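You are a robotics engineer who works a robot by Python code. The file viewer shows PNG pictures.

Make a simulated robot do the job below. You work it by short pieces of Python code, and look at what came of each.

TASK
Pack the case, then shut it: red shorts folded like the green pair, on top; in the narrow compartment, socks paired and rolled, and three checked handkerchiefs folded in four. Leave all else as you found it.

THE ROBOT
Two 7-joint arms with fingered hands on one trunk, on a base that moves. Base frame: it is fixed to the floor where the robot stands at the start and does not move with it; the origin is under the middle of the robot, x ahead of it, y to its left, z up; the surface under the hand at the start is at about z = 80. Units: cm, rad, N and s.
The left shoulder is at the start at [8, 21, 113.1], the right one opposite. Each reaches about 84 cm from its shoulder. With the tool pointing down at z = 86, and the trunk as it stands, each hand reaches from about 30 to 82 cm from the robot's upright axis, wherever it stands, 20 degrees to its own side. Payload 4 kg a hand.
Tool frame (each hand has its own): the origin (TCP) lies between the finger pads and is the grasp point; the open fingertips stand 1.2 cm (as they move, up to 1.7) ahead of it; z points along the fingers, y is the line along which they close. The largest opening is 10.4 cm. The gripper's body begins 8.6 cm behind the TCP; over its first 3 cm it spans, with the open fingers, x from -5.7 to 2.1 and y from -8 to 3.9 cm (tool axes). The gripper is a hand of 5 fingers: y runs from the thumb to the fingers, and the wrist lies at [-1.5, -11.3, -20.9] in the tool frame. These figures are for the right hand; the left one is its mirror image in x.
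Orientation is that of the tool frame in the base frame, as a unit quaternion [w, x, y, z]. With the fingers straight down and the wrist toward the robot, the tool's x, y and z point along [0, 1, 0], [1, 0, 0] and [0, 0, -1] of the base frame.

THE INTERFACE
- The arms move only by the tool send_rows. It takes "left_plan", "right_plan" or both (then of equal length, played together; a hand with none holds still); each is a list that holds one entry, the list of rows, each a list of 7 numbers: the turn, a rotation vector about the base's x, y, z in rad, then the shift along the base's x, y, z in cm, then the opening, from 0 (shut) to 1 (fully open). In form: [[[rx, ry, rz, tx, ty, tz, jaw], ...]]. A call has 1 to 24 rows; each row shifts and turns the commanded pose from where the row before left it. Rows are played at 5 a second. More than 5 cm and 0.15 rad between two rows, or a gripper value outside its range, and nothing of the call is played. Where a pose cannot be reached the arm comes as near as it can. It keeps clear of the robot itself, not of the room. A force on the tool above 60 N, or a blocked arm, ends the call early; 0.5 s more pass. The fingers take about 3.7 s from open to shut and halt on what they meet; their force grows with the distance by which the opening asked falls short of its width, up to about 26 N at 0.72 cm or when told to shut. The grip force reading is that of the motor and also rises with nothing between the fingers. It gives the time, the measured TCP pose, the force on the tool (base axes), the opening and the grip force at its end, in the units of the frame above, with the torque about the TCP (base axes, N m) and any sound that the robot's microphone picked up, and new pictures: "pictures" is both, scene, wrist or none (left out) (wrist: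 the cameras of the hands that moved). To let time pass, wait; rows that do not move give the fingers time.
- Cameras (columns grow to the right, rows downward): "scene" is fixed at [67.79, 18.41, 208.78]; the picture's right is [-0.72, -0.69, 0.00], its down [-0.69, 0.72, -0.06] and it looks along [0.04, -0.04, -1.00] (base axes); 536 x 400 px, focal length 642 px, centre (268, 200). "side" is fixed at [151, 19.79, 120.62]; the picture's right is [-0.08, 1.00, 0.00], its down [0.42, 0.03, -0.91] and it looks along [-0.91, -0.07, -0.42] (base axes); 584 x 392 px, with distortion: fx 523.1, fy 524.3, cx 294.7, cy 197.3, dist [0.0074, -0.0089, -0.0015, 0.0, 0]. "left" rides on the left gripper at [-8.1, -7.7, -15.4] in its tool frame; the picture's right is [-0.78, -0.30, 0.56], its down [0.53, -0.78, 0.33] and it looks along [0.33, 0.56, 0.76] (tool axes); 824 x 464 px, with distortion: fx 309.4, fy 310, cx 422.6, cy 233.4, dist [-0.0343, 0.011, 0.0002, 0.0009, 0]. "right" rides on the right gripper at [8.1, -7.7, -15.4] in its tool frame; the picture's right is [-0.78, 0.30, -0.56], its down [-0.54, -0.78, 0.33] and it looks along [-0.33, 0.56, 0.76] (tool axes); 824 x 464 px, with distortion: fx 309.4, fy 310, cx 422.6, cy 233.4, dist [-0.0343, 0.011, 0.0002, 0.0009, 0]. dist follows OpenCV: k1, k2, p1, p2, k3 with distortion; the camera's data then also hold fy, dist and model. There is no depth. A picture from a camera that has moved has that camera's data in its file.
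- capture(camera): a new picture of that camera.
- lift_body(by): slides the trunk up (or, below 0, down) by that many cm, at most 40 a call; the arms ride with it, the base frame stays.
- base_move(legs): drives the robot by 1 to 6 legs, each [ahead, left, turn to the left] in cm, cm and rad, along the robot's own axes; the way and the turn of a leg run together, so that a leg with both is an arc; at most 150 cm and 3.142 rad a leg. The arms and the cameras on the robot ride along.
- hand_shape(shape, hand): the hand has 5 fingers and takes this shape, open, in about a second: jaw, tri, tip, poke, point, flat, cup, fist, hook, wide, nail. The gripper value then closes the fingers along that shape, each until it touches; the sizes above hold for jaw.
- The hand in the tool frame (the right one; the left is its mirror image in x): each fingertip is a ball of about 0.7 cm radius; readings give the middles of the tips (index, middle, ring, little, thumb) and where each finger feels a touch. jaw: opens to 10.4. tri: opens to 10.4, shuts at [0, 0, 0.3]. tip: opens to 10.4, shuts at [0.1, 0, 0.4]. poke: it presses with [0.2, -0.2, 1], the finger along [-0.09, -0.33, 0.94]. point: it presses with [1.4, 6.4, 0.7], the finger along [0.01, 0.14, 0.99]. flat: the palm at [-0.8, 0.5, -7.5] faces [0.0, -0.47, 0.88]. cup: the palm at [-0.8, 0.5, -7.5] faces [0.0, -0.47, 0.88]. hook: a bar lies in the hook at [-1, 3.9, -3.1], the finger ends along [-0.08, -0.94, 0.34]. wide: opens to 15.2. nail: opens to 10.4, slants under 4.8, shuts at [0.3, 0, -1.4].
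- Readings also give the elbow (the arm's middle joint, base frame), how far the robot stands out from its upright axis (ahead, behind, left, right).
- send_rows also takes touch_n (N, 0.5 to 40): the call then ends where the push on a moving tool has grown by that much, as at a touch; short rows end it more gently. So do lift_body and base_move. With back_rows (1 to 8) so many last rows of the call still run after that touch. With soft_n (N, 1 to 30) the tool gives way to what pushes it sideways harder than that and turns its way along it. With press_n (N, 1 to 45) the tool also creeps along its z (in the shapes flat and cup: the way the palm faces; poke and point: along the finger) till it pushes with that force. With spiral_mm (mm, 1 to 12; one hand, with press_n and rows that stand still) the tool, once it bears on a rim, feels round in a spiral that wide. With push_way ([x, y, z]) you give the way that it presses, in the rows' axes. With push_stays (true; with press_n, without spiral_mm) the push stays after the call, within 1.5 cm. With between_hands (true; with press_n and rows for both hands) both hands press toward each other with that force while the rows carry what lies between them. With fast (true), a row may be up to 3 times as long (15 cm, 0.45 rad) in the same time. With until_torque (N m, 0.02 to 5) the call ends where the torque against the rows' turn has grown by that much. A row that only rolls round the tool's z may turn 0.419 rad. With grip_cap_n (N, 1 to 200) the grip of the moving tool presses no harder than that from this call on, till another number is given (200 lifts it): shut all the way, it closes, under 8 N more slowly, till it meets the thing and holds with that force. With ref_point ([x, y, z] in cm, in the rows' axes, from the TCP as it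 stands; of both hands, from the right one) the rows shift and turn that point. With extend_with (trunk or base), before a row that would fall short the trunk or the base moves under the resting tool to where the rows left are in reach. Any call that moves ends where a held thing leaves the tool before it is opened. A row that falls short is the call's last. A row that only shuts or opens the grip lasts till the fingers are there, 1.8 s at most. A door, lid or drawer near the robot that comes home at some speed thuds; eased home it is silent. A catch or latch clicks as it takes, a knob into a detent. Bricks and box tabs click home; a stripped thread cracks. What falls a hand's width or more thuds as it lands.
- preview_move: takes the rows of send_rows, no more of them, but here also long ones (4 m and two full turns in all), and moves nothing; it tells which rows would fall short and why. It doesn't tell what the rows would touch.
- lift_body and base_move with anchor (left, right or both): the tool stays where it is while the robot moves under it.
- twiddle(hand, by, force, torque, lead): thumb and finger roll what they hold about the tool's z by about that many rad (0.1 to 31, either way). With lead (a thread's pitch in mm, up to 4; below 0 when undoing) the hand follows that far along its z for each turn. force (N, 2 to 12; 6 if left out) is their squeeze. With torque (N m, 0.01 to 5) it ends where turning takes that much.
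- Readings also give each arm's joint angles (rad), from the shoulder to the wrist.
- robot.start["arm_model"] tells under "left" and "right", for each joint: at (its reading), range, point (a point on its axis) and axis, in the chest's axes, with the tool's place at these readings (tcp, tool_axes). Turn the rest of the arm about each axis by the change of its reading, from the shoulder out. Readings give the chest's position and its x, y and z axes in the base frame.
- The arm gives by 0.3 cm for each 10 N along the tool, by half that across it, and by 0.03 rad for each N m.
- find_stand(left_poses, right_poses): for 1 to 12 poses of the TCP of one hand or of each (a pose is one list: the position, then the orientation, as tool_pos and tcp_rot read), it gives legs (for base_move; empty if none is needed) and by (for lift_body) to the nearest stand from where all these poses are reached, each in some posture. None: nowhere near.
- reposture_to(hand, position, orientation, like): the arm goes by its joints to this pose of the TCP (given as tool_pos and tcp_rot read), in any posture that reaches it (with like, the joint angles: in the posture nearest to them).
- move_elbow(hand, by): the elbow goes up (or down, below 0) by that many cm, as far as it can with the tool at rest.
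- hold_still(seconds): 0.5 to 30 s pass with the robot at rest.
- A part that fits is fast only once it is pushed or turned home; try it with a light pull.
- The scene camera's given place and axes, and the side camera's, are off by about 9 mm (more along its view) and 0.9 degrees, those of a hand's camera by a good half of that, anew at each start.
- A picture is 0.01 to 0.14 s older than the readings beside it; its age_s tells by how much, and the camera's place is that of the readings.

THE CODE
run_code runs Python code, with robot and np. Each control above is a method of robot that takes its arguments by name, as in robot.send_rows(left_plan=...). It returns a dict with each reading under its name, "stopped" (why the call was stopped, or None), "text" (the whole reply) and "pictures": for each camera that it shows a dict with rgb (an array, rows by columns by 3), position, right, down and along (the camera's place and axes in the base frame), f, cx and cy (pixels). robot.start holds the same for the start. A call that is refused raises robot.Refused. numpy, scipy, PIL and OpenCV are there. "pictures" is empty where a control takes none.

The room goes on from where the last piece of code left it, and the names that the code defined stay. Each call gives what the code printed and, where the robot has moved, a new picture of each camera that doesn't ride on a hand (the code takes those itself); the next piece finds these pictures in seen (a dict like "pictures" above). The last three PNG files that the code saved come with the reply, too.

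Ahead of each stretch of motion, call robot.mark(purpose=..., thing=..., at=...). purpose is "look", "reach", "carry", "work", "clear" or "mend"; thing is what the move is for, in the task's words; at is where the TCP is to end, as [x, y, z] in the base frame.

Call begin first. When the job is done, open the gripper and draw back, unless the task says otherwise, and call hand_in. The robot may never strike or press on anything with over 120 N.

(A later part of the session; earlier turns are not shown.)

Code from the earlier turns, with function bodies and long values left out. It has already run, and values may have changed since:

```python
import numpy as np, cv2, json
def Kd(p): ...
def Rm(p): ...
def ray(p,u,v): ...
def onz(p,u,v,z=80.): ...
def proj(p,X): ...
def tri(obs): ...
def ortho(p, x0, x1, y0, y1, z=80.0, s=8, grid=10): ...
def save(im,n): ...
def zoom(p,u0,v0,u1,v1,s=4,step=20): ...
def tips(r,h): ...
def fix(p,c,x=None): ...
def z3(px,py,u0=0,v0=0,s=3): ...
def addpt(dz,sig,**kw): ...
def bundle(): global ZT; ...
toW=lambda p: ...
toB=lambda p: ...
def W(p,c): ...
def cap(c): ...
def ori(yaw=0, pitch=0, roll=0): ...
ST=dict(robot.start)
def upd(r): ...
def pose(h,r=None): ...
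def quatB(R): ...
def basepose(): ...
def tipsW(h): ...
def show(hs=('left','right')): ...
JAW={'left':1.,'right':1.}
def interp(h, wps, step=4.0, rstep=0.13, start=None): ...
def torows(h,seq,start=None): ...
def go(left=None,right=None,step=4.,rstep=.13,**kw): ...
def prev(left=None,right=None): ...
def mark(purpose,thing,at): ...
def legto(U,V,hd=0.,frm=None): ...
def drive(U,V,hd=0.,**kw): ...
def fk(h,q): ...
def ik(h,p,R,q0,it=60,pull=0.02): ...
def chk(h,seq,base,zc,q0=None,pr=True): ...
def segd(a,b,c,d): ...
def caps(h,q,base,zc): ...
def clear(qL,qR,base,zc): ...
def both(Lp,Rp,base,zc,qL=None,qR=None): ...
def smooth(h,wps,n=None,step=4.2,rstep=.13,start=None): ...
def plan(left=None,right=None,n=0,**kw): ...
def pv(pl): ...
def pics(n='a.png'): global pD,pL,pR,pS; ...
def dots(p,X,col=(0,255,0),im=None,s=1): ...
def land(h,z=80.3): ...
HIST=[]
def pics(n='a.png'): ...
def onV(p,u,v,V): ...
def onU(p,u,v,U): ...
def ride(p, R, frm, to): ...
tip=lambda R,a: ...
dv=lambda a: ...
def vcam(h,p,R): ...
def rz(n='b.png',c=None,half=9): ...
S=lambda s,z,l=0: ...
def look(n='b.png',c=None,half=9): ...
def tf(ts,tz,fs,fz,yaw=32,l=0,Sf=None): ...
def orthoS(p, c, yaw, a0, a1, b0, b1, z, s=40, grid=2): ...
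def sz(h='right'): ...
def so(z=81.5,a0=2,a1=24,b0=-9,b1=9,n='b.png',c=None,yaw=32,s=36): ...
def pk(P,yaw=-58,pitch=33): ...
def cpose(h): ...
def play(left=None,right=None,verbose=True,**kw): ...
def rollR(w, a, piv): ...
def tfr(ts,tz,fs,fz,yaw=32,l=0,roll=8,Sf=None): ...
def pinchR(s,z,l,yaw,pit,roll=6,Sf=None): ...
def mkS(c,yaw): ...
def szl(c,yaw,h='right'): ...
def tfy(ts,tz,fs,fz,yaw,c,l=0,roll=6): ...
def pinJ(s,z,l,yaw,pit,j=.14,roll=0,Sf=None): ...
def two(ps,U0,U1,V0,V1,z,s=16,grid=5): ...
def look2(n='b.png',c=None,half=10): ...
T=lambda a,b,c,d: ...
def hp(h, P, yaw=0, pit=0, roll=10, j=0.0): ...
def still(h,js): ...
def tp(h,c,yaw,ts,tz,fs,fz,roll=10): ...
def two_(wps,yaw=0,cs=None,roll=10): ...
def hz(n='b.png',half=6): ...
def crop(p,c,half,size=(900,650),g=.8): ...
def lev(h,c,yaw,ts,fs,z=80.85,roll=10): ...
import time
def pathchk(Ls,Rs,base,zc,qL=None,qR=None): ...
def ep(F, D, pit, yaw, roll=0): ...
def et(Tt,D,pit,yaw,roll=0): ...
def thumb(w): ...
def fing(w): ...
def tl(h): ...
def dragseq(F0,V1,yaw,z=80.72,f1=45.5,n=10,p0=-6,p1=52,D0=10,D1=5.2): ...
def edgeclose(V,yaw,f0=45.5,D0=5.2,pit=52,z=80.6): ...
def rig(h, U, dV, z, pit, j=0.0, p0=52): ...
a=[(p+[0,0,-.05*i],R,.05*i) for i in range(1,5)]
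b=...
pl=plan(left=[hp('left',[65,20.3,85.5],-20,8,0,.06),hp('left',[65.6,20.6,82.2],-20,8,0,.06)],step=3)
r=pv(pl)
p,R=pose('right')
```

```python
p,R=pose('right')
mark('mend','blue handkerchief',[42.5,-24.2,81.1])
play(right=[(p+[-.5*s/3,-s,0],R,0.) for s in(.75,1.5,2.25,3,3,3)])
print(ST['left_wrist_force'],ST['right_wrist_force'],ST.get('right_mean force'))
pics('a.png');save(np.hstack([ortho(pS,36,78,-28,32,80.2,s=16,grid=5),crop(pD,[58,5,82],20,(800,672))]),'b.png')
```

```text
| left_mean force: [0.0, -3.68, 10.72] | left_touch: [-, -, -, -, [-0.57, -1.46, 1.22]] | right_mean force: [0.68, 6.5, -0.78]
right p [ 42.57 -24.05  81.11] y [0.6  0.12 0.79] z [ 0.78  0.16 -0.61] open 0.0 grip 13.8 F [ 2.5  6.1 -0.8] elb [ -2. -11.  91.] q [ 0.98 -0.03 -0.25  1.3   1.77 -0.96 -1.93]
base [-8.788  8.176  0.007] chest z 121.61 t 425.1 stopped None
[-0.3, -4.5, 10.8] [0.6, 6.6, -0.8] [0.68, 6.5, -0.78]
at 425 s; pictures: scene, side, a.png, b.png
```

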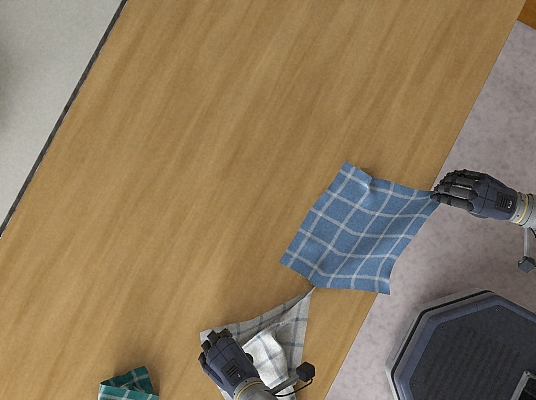

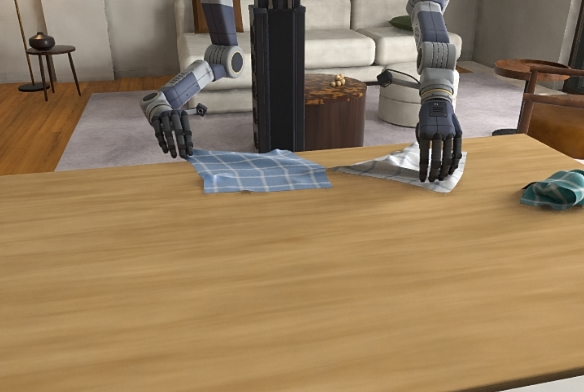

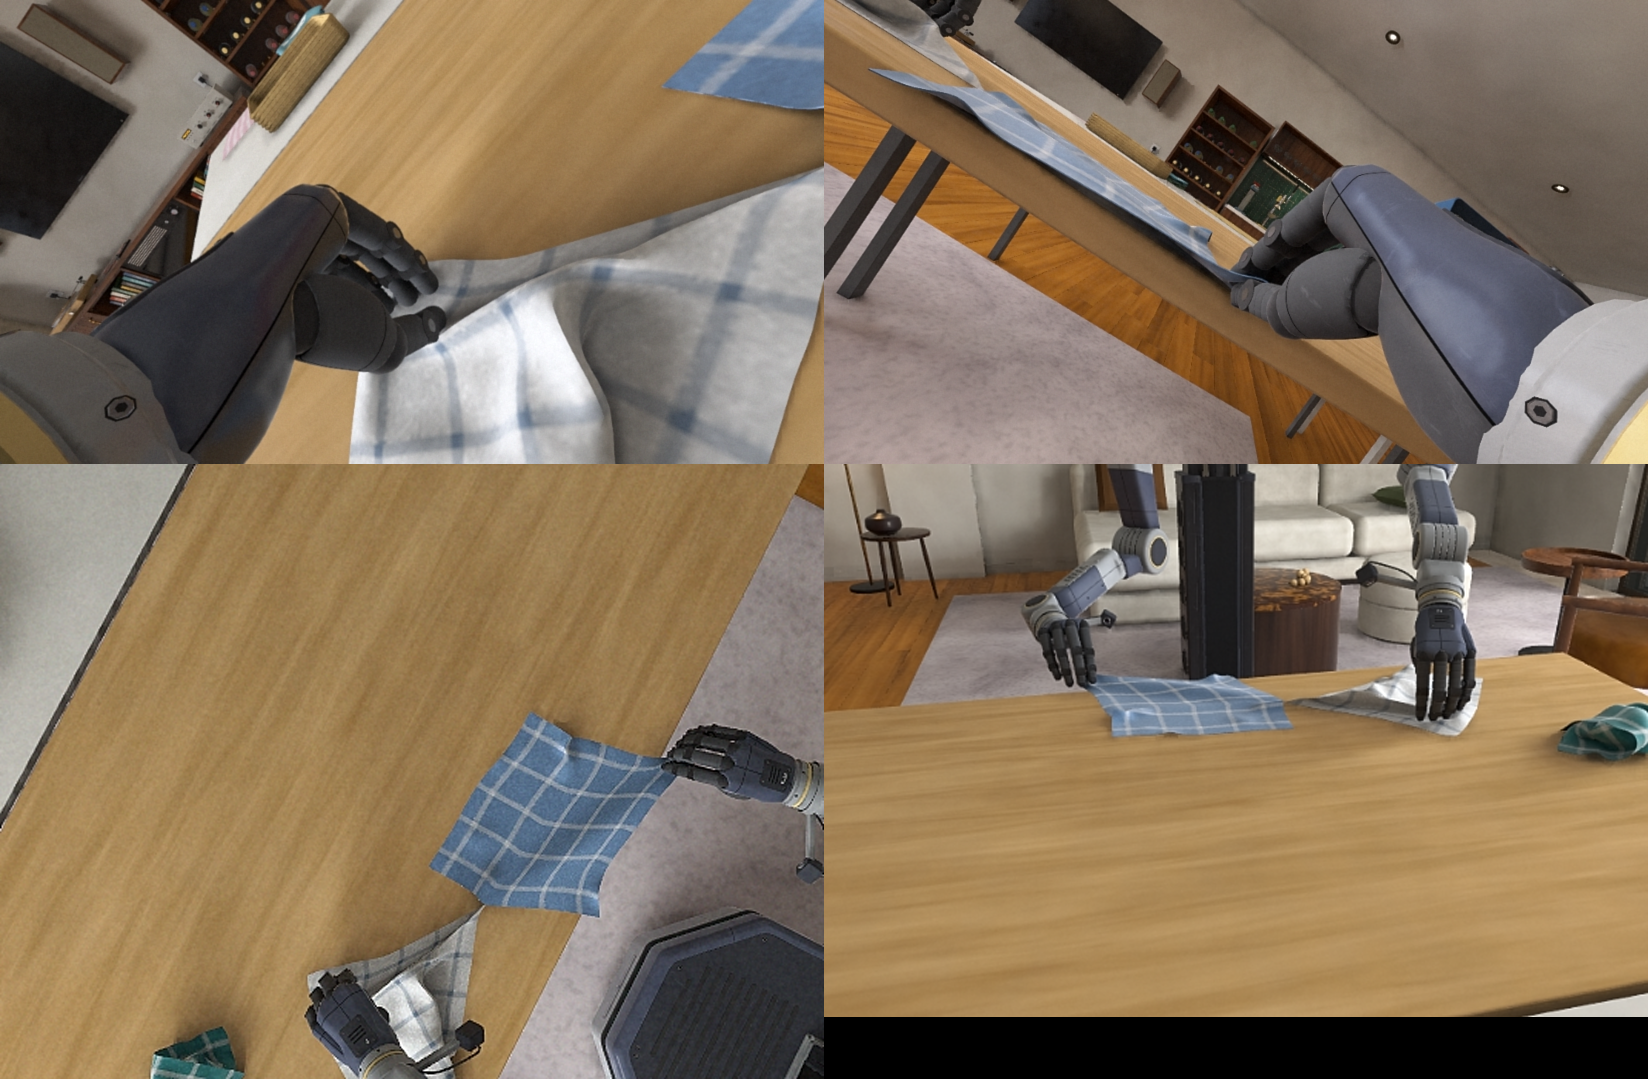

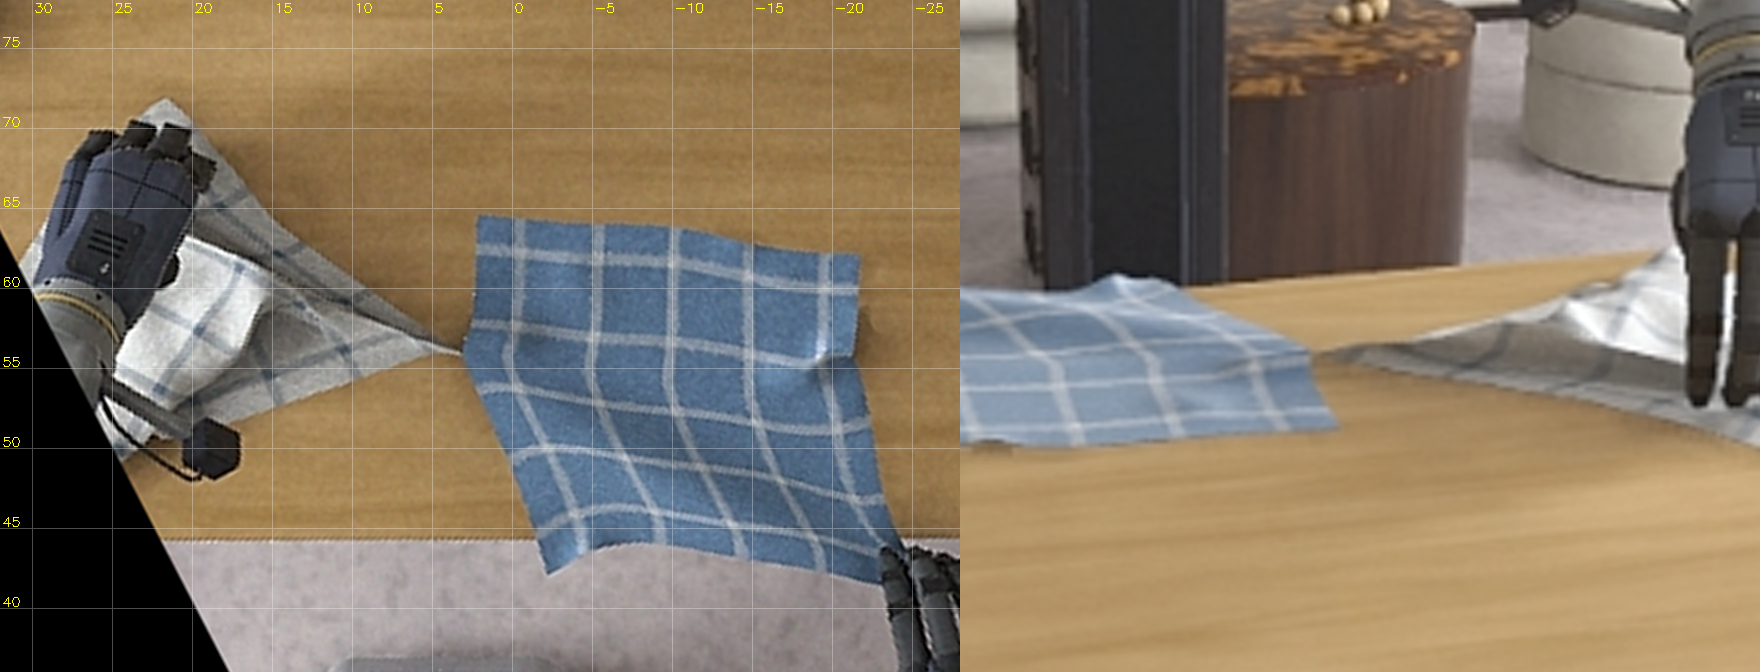

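```python
pl_,Rl=cpose('left');p,R=cpose('right');print(pl_,p)
L=[(pl_-[0,0,z],Rl,JAW['left']) for z in(.12,.25,.25,.25,.25,.25,.25)]
R_=[(p+[-.3*s,-s,0],R,0.) for s in(0,.5,1.2,1.9,2.5,2.5,2.5)]
play(left=L,right=R_,grip_cap_n=24)
print(ST['left_wrist_force'],ST['right_wrist_force'])
pics('a.png');save(np.hstack([ortho(pS,36,78,-30,30,80.2,s=16,grid=5),crop(pD,[56,2,81],10,(800,672))]),'b.png')
```

```text
[65.55684262 20.615708   80.97678846] [ 42.5715188  -24.19614985  81.11      ]
| left_mean force: [-2.97, -7.14, 14.68] | left_touch: [-, -, -, -, [-0.58, -1.35, 1.25]] | right_mean force: [1.19, 10.94, -0.47]
left p [65.58 20.03 81.4 ] y [ 0.93 -0.33  0.14] z [ 0.13 -0.06 -0.99] open 0.7 grip 0.0 F [-4.8 -6.3 14.4] elb [ 26.  37. 109.] q [ 0.2   1.16 -1.5   0.48  1.4  -0.46 -0.1 ]
right p [ 41.92 -26.13  80.97] y [0.6  0.13 0.79] z [ 0.77  0.17 -0.61] open 0.0 grip 24.1 F [ 4.2 10.2 -0.3] elb [ -1. -12.  91.] q [ 1.01  0.01 -0.22  1.26  1.75 -1.03 -1.91]
base [-8.788  8.176  0.007] chest z 121.61 t 426.9 stopped None
[-2.8, -7.4, 14.4] [1.1, 11.0, -0.3]
at 428 s; pictures: scene, side, a.png, b.png
```

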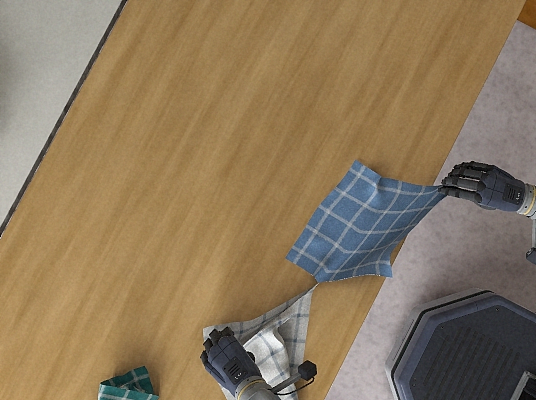

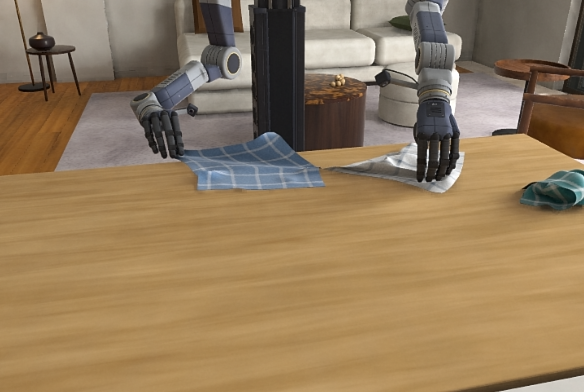

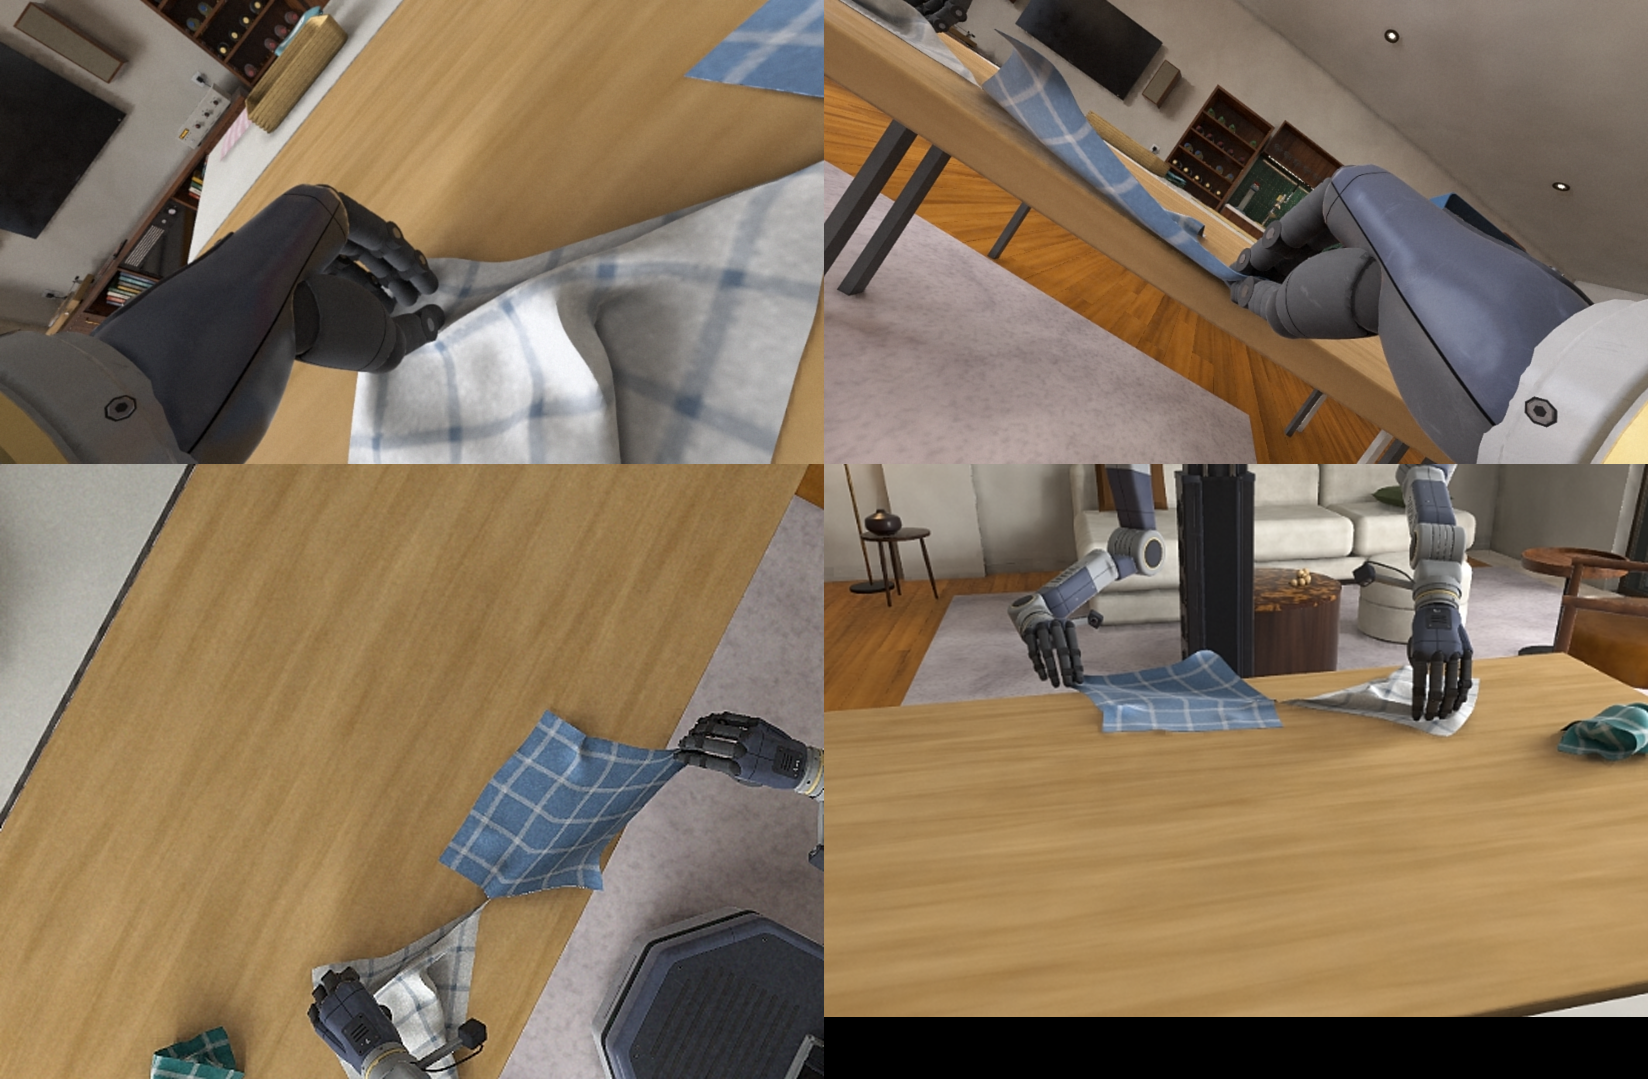

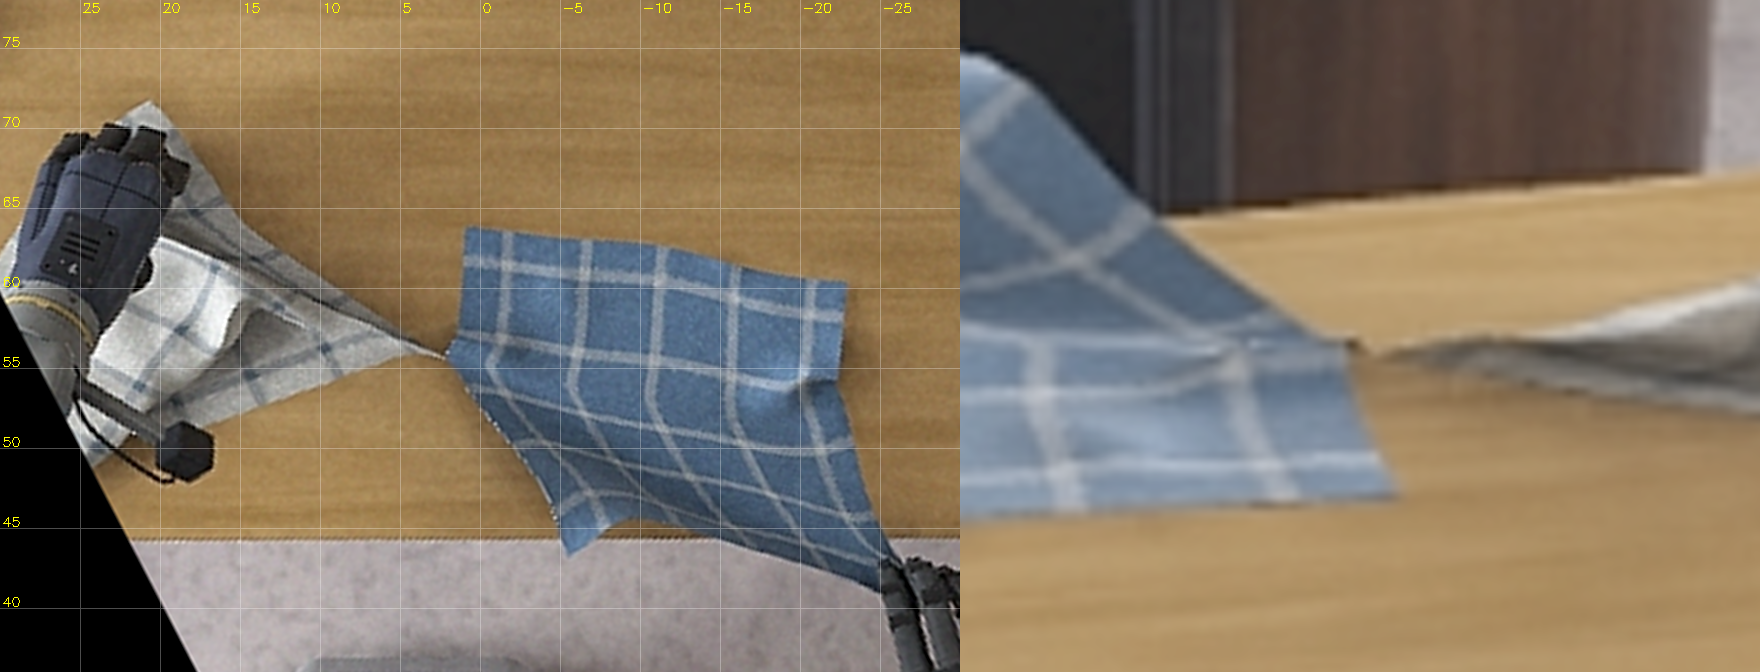

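```python
X=[55.8,2.3,80.6]
print(proj(pL,X),proj(pR,X))
save(np.vstack([np.hstack([crop(pR,X,6,(800,500)),crop(pS,X,5,(800,500))]),np.hstack([crop(pD,X,5,(800,500)),crop(pL,X,8,(800,500))])]),'b.png')
print(len(HIST),[h['st']['t'] for h in HIST])
```

```text
[[919.31142171 116.02430919]] [[158.55760341  85.79396628]]
98 [40.2, 43.6, 48.2, 50.4, 53.3, 56.6, 60.8, 64.8, 72.7, 74.9, 80.2, 84.5, 89.1, 94.3, 97.1, 100.1, 104.0, 116.1, 125.4, 126.3, 131.5, 141.8, 145.2, 152.2, 158.1, 162.9, 168.8, 172.4, 174.6, 176.8, 180.4, 187.4, 196.5, 206.7, 211.2, 214.7, 222.2, 223.9, 223.9, 223.9, 226.1, 231.0, 234.0, 236.2, 239.4, 243.6, 245.5, 248.4, 252.7, 254.4, 257.7, 259.8, 263.2, 266.2, 269.0, 271.4, 275.2, 280.3, 283.4, 285.7, 289.5, 293.6, 296.0, 300.5, 304.2, 306.7, 311.3, 314.0, 318.2, 318.2, 324.8, 328.4, 332.2, 334.4, 338.8, 342.1, 342.1, 351.2, 355.1, 360.9, 363.4, 366.7, 368.1, 372.6, 374.0, 374.0, 381.3, 386.3, 388.6, 391.7, 400.0, 404.2, 411.7, 417.9, 422.2, 423.4, 425.1, 426.9]
at 428 s; pictures: b.png
```

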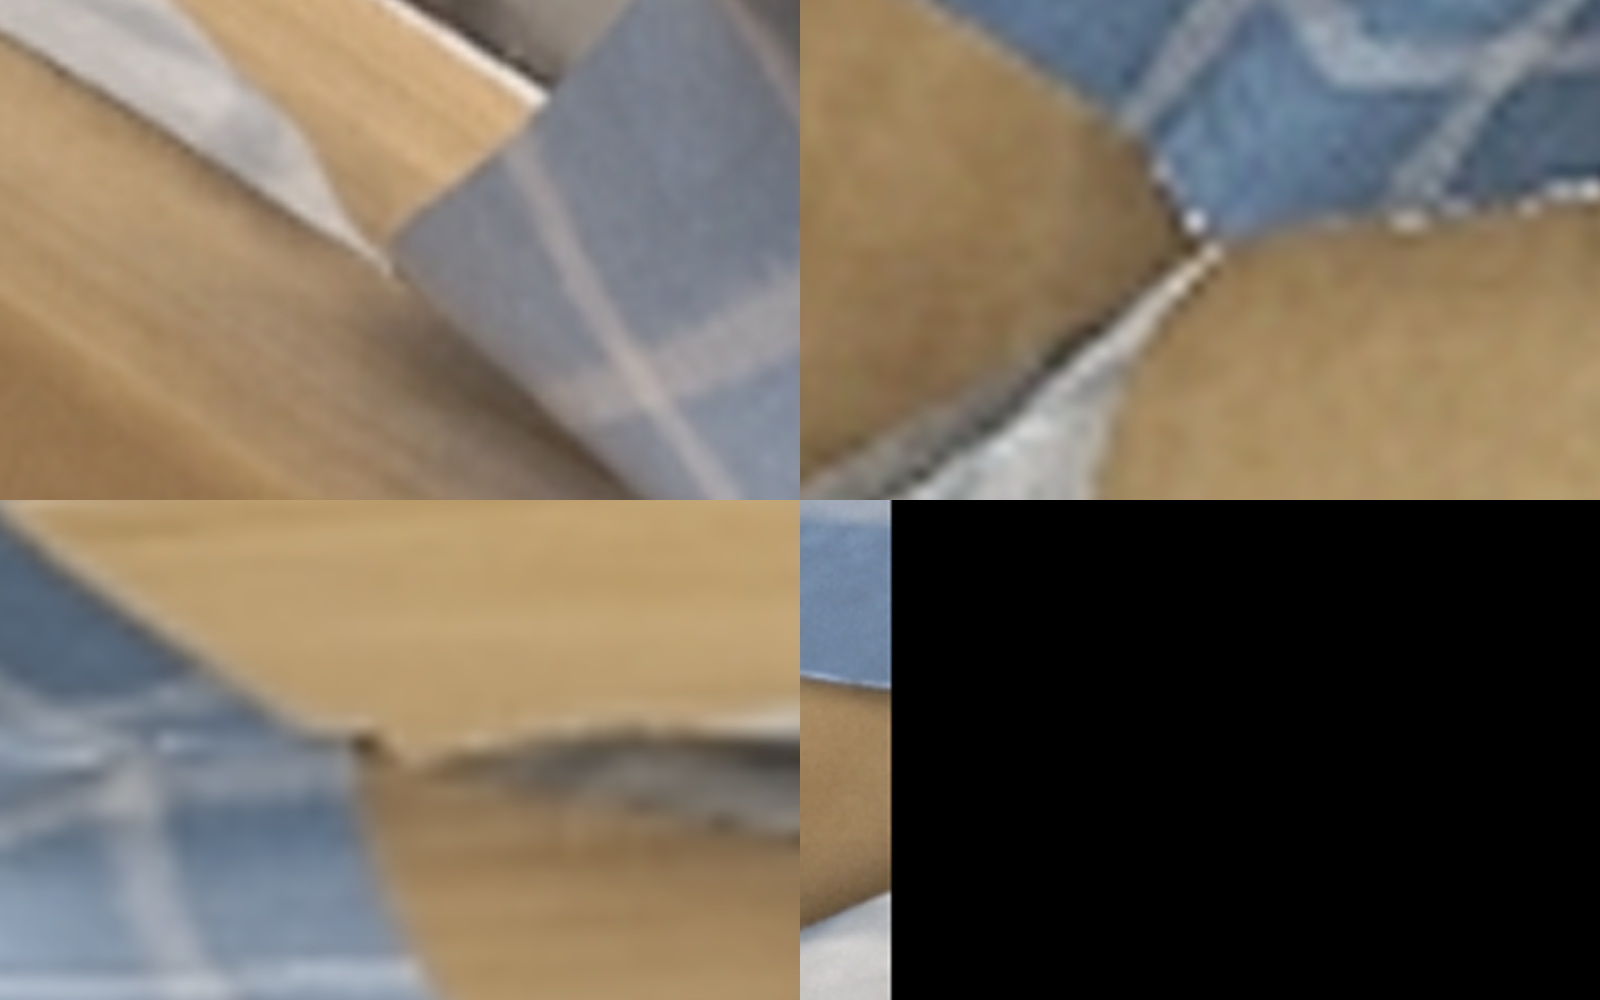

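```python
ims=[]
for h in HIST:
    t=h['st']['t']
    if 340<t<392:
        row=[]
        for k in('S','R','D'):
            im=crop(h[k],[60.5,25.3,80.8],6,(290,200));cv2.putText(im,'%s %.0f'%(k,t),(3,15),0,.5,(255,0,0),1);row.append(im)
        ims.append(np.hstack(row))
print(len(ims))
if len(ims)%2: ims.append(ims[0]*0)
n=len(ims)//2
save(np.hstack([np.vstack(ims[:n]),np.vstack(ims[n:])]),'b.png')
```

```text
15
at 428 s; pictures: b.png
```

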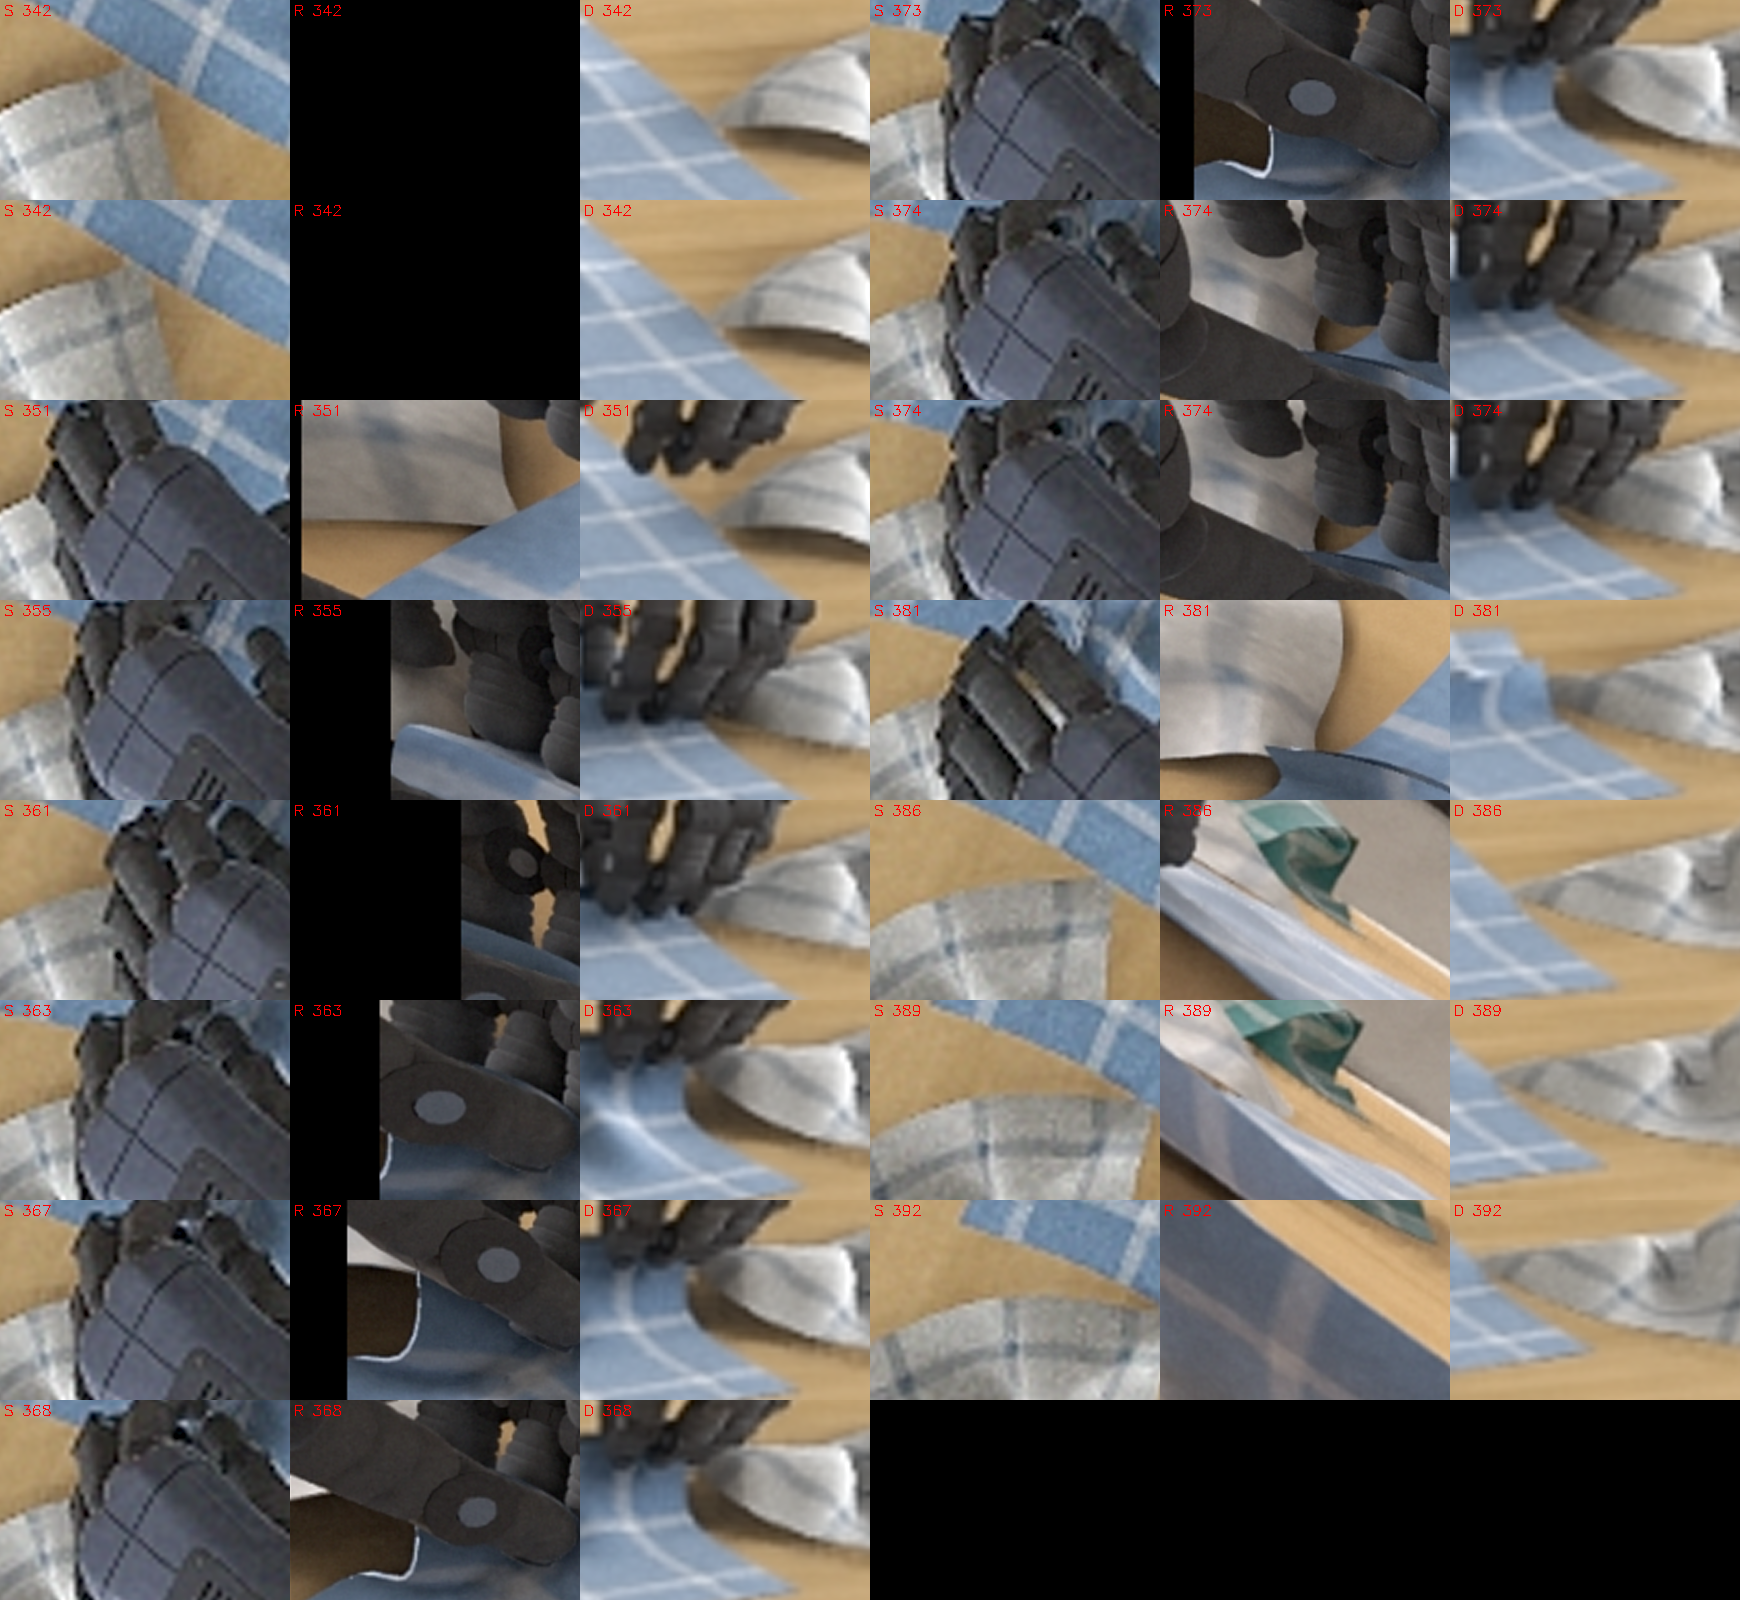

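```python
pl_,Rl=cpose('left');p,R=cpose('right');print(pl_,p)
L=[(pl_+[0,s,-z],Rl,JAW['left']) for s,z in((0,.25),(0,.5),(.2,.55),(.4,.55),(.6,.55),(.8,.55),(.8,.55),(.8,.55))]
R_=[(p+[-.4*s,-s,0],R,0.) for s in(0,0,.6,1.2,1.8,2.4,2.4,2.4)]
t0=time.time();s0=ST['t']
play(left=L,right=R_,grip_cap_n=200)
print(time.time()-t0,ST['t']-s0)
print(ST['left_wrist_force'],ST['right_wrist_force'])
pics('a.png');save(np.hstack([ortho(pS,36,78,-32,28,80.2,s=16,grid=5),crop(pD,[56,2,81],10,(800,672))]),'b.png')
```

```text
[65.55684262 20.615708   80.72678846] [ 41.8215188  -26.69614985  81.11      ]
| left_mean force: [-5.14, -13.27, 21.39] | left_touch: [-, -, -, -, [-0.67, -1.26, 1.07]] | right_mean force: [2.26, 15.83, -1.32]
left p [65.54 20.33 81.28] y [ 0.93 -0.33  0.15] z [ 0.13 -0.06 -0.99] open 0.77 grip 0.0 F [ -7.9 -11.9  20.6] elb [ 26.  37. 109.] q [ 0.2   1.16 -1.47  0.46  1.42 -0.46 -0.15]
right p [ 40.99 -28.4   80.98] y [0.6  0.13 0.79] z [ 0.77  0.17 -0.61] open 0.0 grip 26.1 F [ 6.8 14.7 -1.3] elb [ -1. -13.  91.] q [ 1.04  0.05 -0.18  1.23  1.73 -1.1  -1.9 ]
base [-8.788  8.176  0.007] chest z 121.61 t 430.3 stopped None
5.292963981628418 3.400000000000034
[-4.1, -13.7, 20.6] [2.3, 16.0, -1.3]
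at 431 s; pictures: scene, side, a.png, b.png
```

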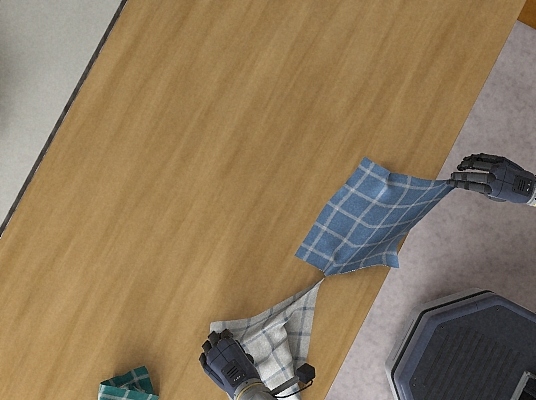

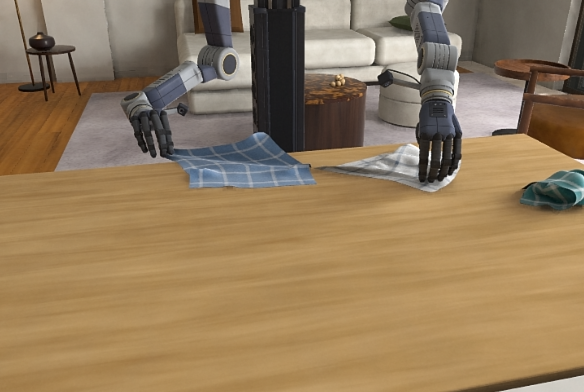

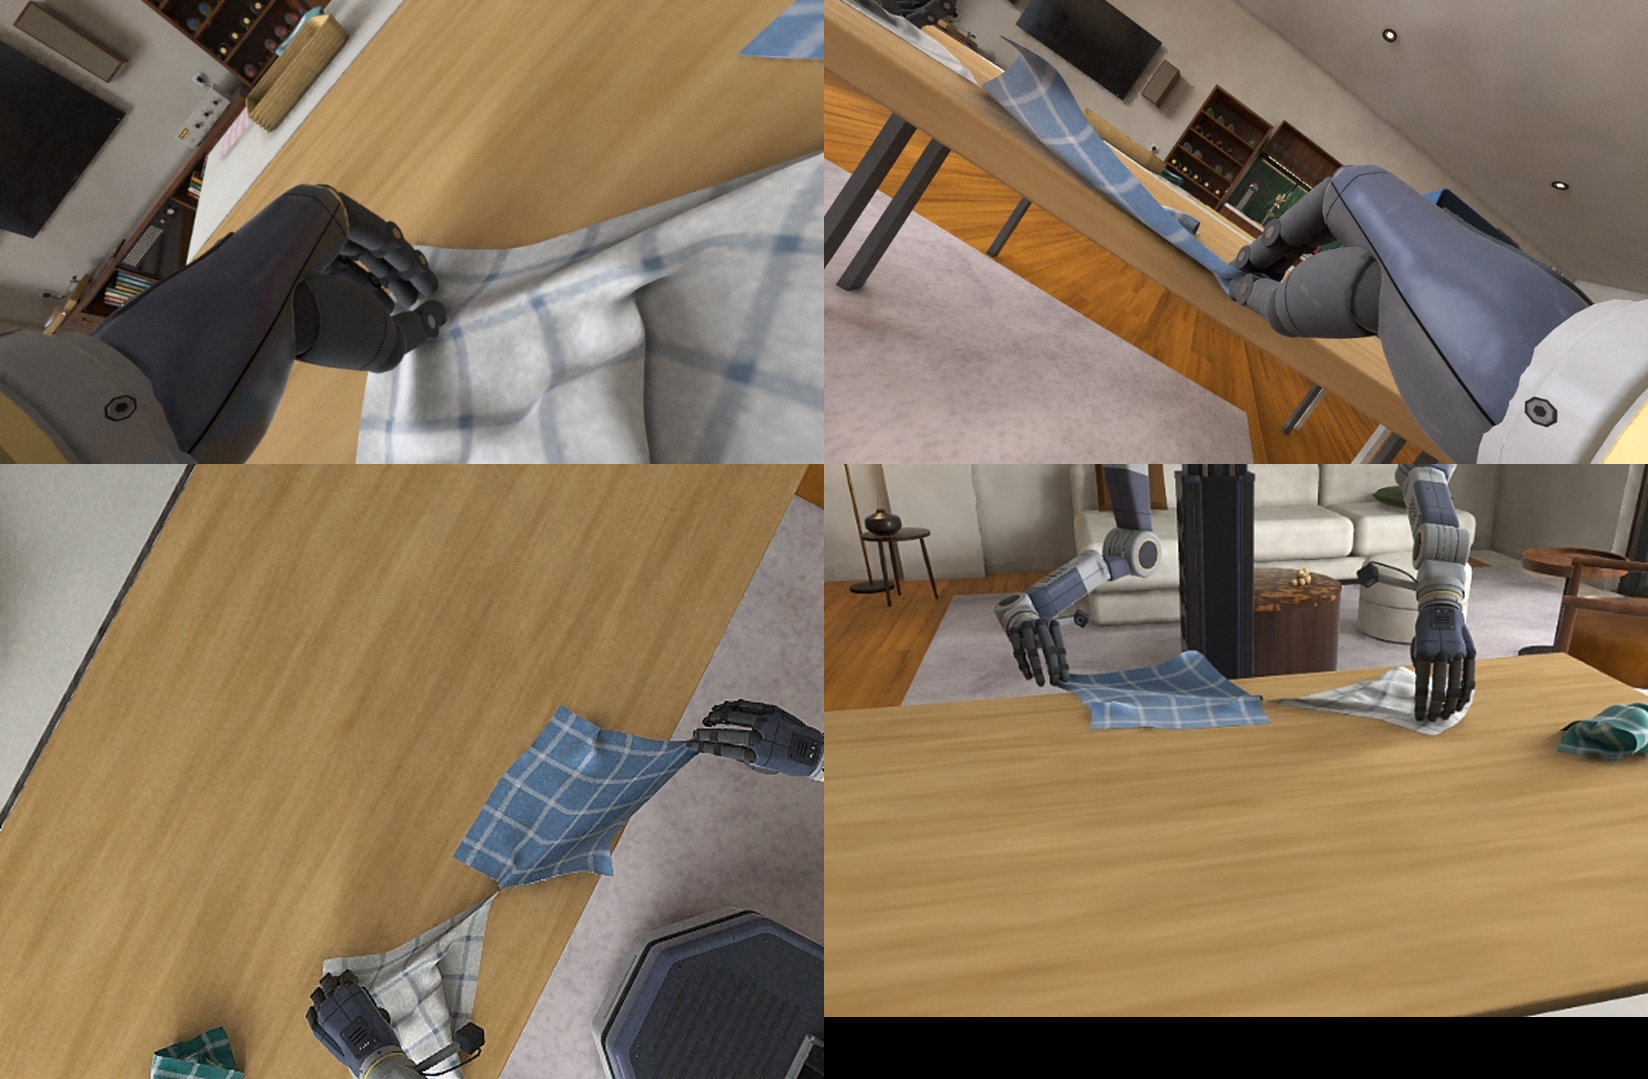

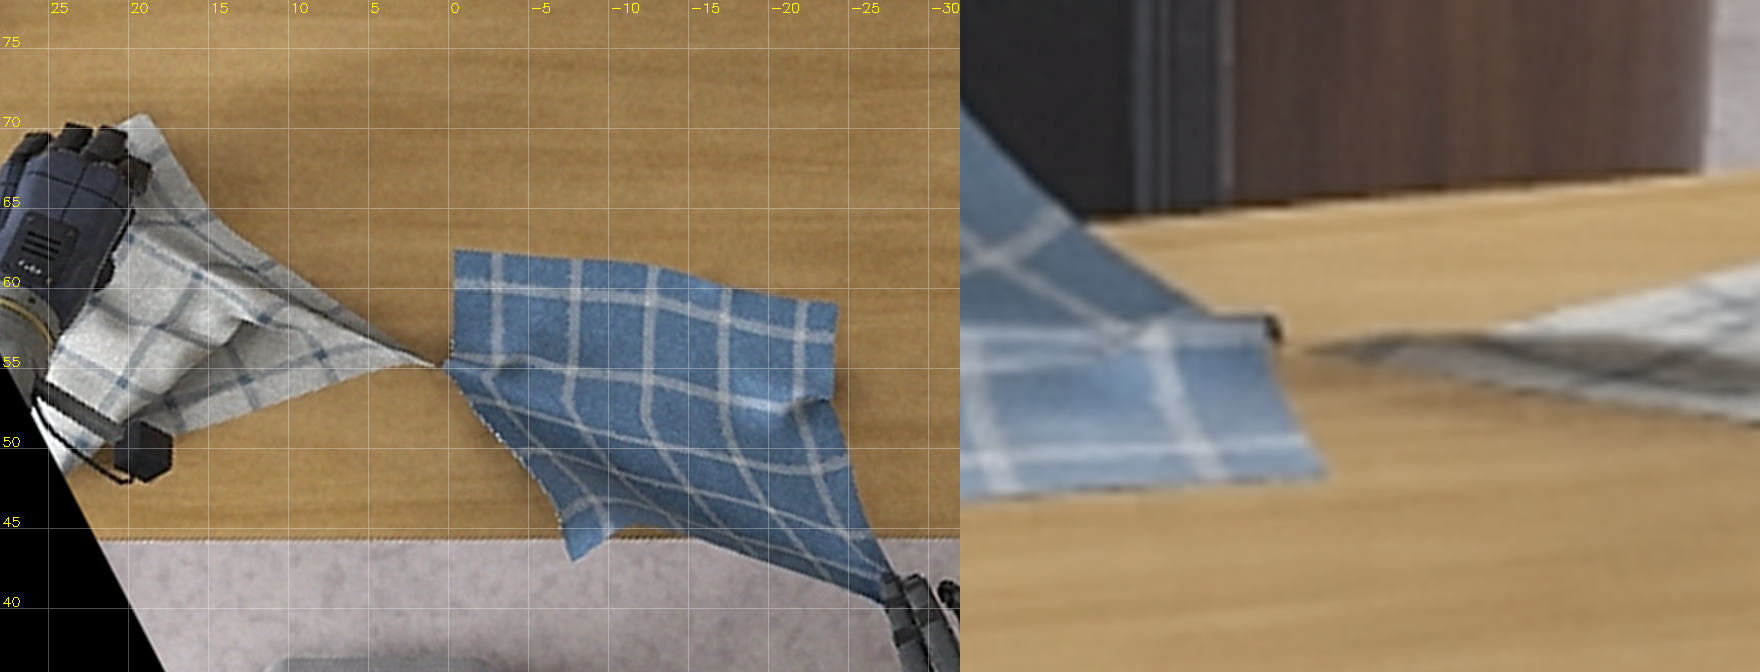

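```python
mark('mend','white handkerchief caught on the blue one',[55.5,5.5,85])
pl_,Rl=cpose('left');p,R=cpose('right')
n=6
R_=[(p+(np.array([43.2,-20.5,81.1])-p)*(i+1)/n,R,0.) for i in range(n)]
L=[(pl_+(np.array([65.56,20.7,81.3])-pl_)*(i+1)/n,Rl,JAW['left']) for i in range(n)]
L+=smooth('left',[hp('left',[65.3,20.4,85.5],-20,8,0,.06),hp('left',[60,13,87],-10,0,0,.15),hp('left',[55,7,85],0,-8,0,.25)],start=L[-1])
r=pv({'left':L,'right':R_+[R_[-1]]*(len(L)-n)})
play(left=L,right=R_,grip_cap_n=14)
pics('a.png');save(np.hstack([ortho(pS,36,78,-32,28,80.2,s=16,grid=5),crop(pL,[55.5,2.5,80.5],5,(800,672))]),'b.png')
```

```text
12 rows: every row is in reach
left fingertips at the last pose, as now bent (base frame): [[51.5, 23.3, 83.7], [51.0, 24.9, 83.7], [50.7, 26.6, 84.1], [50.6, 28.1, 85.3], [49.6, 23.0, 84.0]]
right fingertips at the last pose, as now bent (base frame): [[47.7, -6.9, 81.4], [48.0, -8.5, 81.1], [48.2, -10.6, 81.0], [48.5, -12.2, 82.1], [47.2, -7.7, 81.0]]
left p [55.14  6.96 85.35] y [ 0.99 -0.   -0.14] z [-0.14  0.   -0.99] open 2.59 grip 0.0 F [-0.2 -0.5  1.3] elb [ 29.  31. 115.] q [ 0.01  1.34 -1.71  0.83  1.05 -1.01  1.02]
right p [ 43.16 -20.55  81.06] y [0.6  0.12 0.79] z [ 0.78  0.16 -0.61] open 0.0 grip 14.1 F [ 0.9  0.6 -1.6] elb [ -4. -10.  91.] q [ 0.92 -0.09 -0.28  1.36  1.8  -0.86 -1.97]
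base [-8.788  8.176  0.007] chest z 121.61 t 434.3 stopped None
at 434 s; pictures: scene, side, a.png, b.png
```

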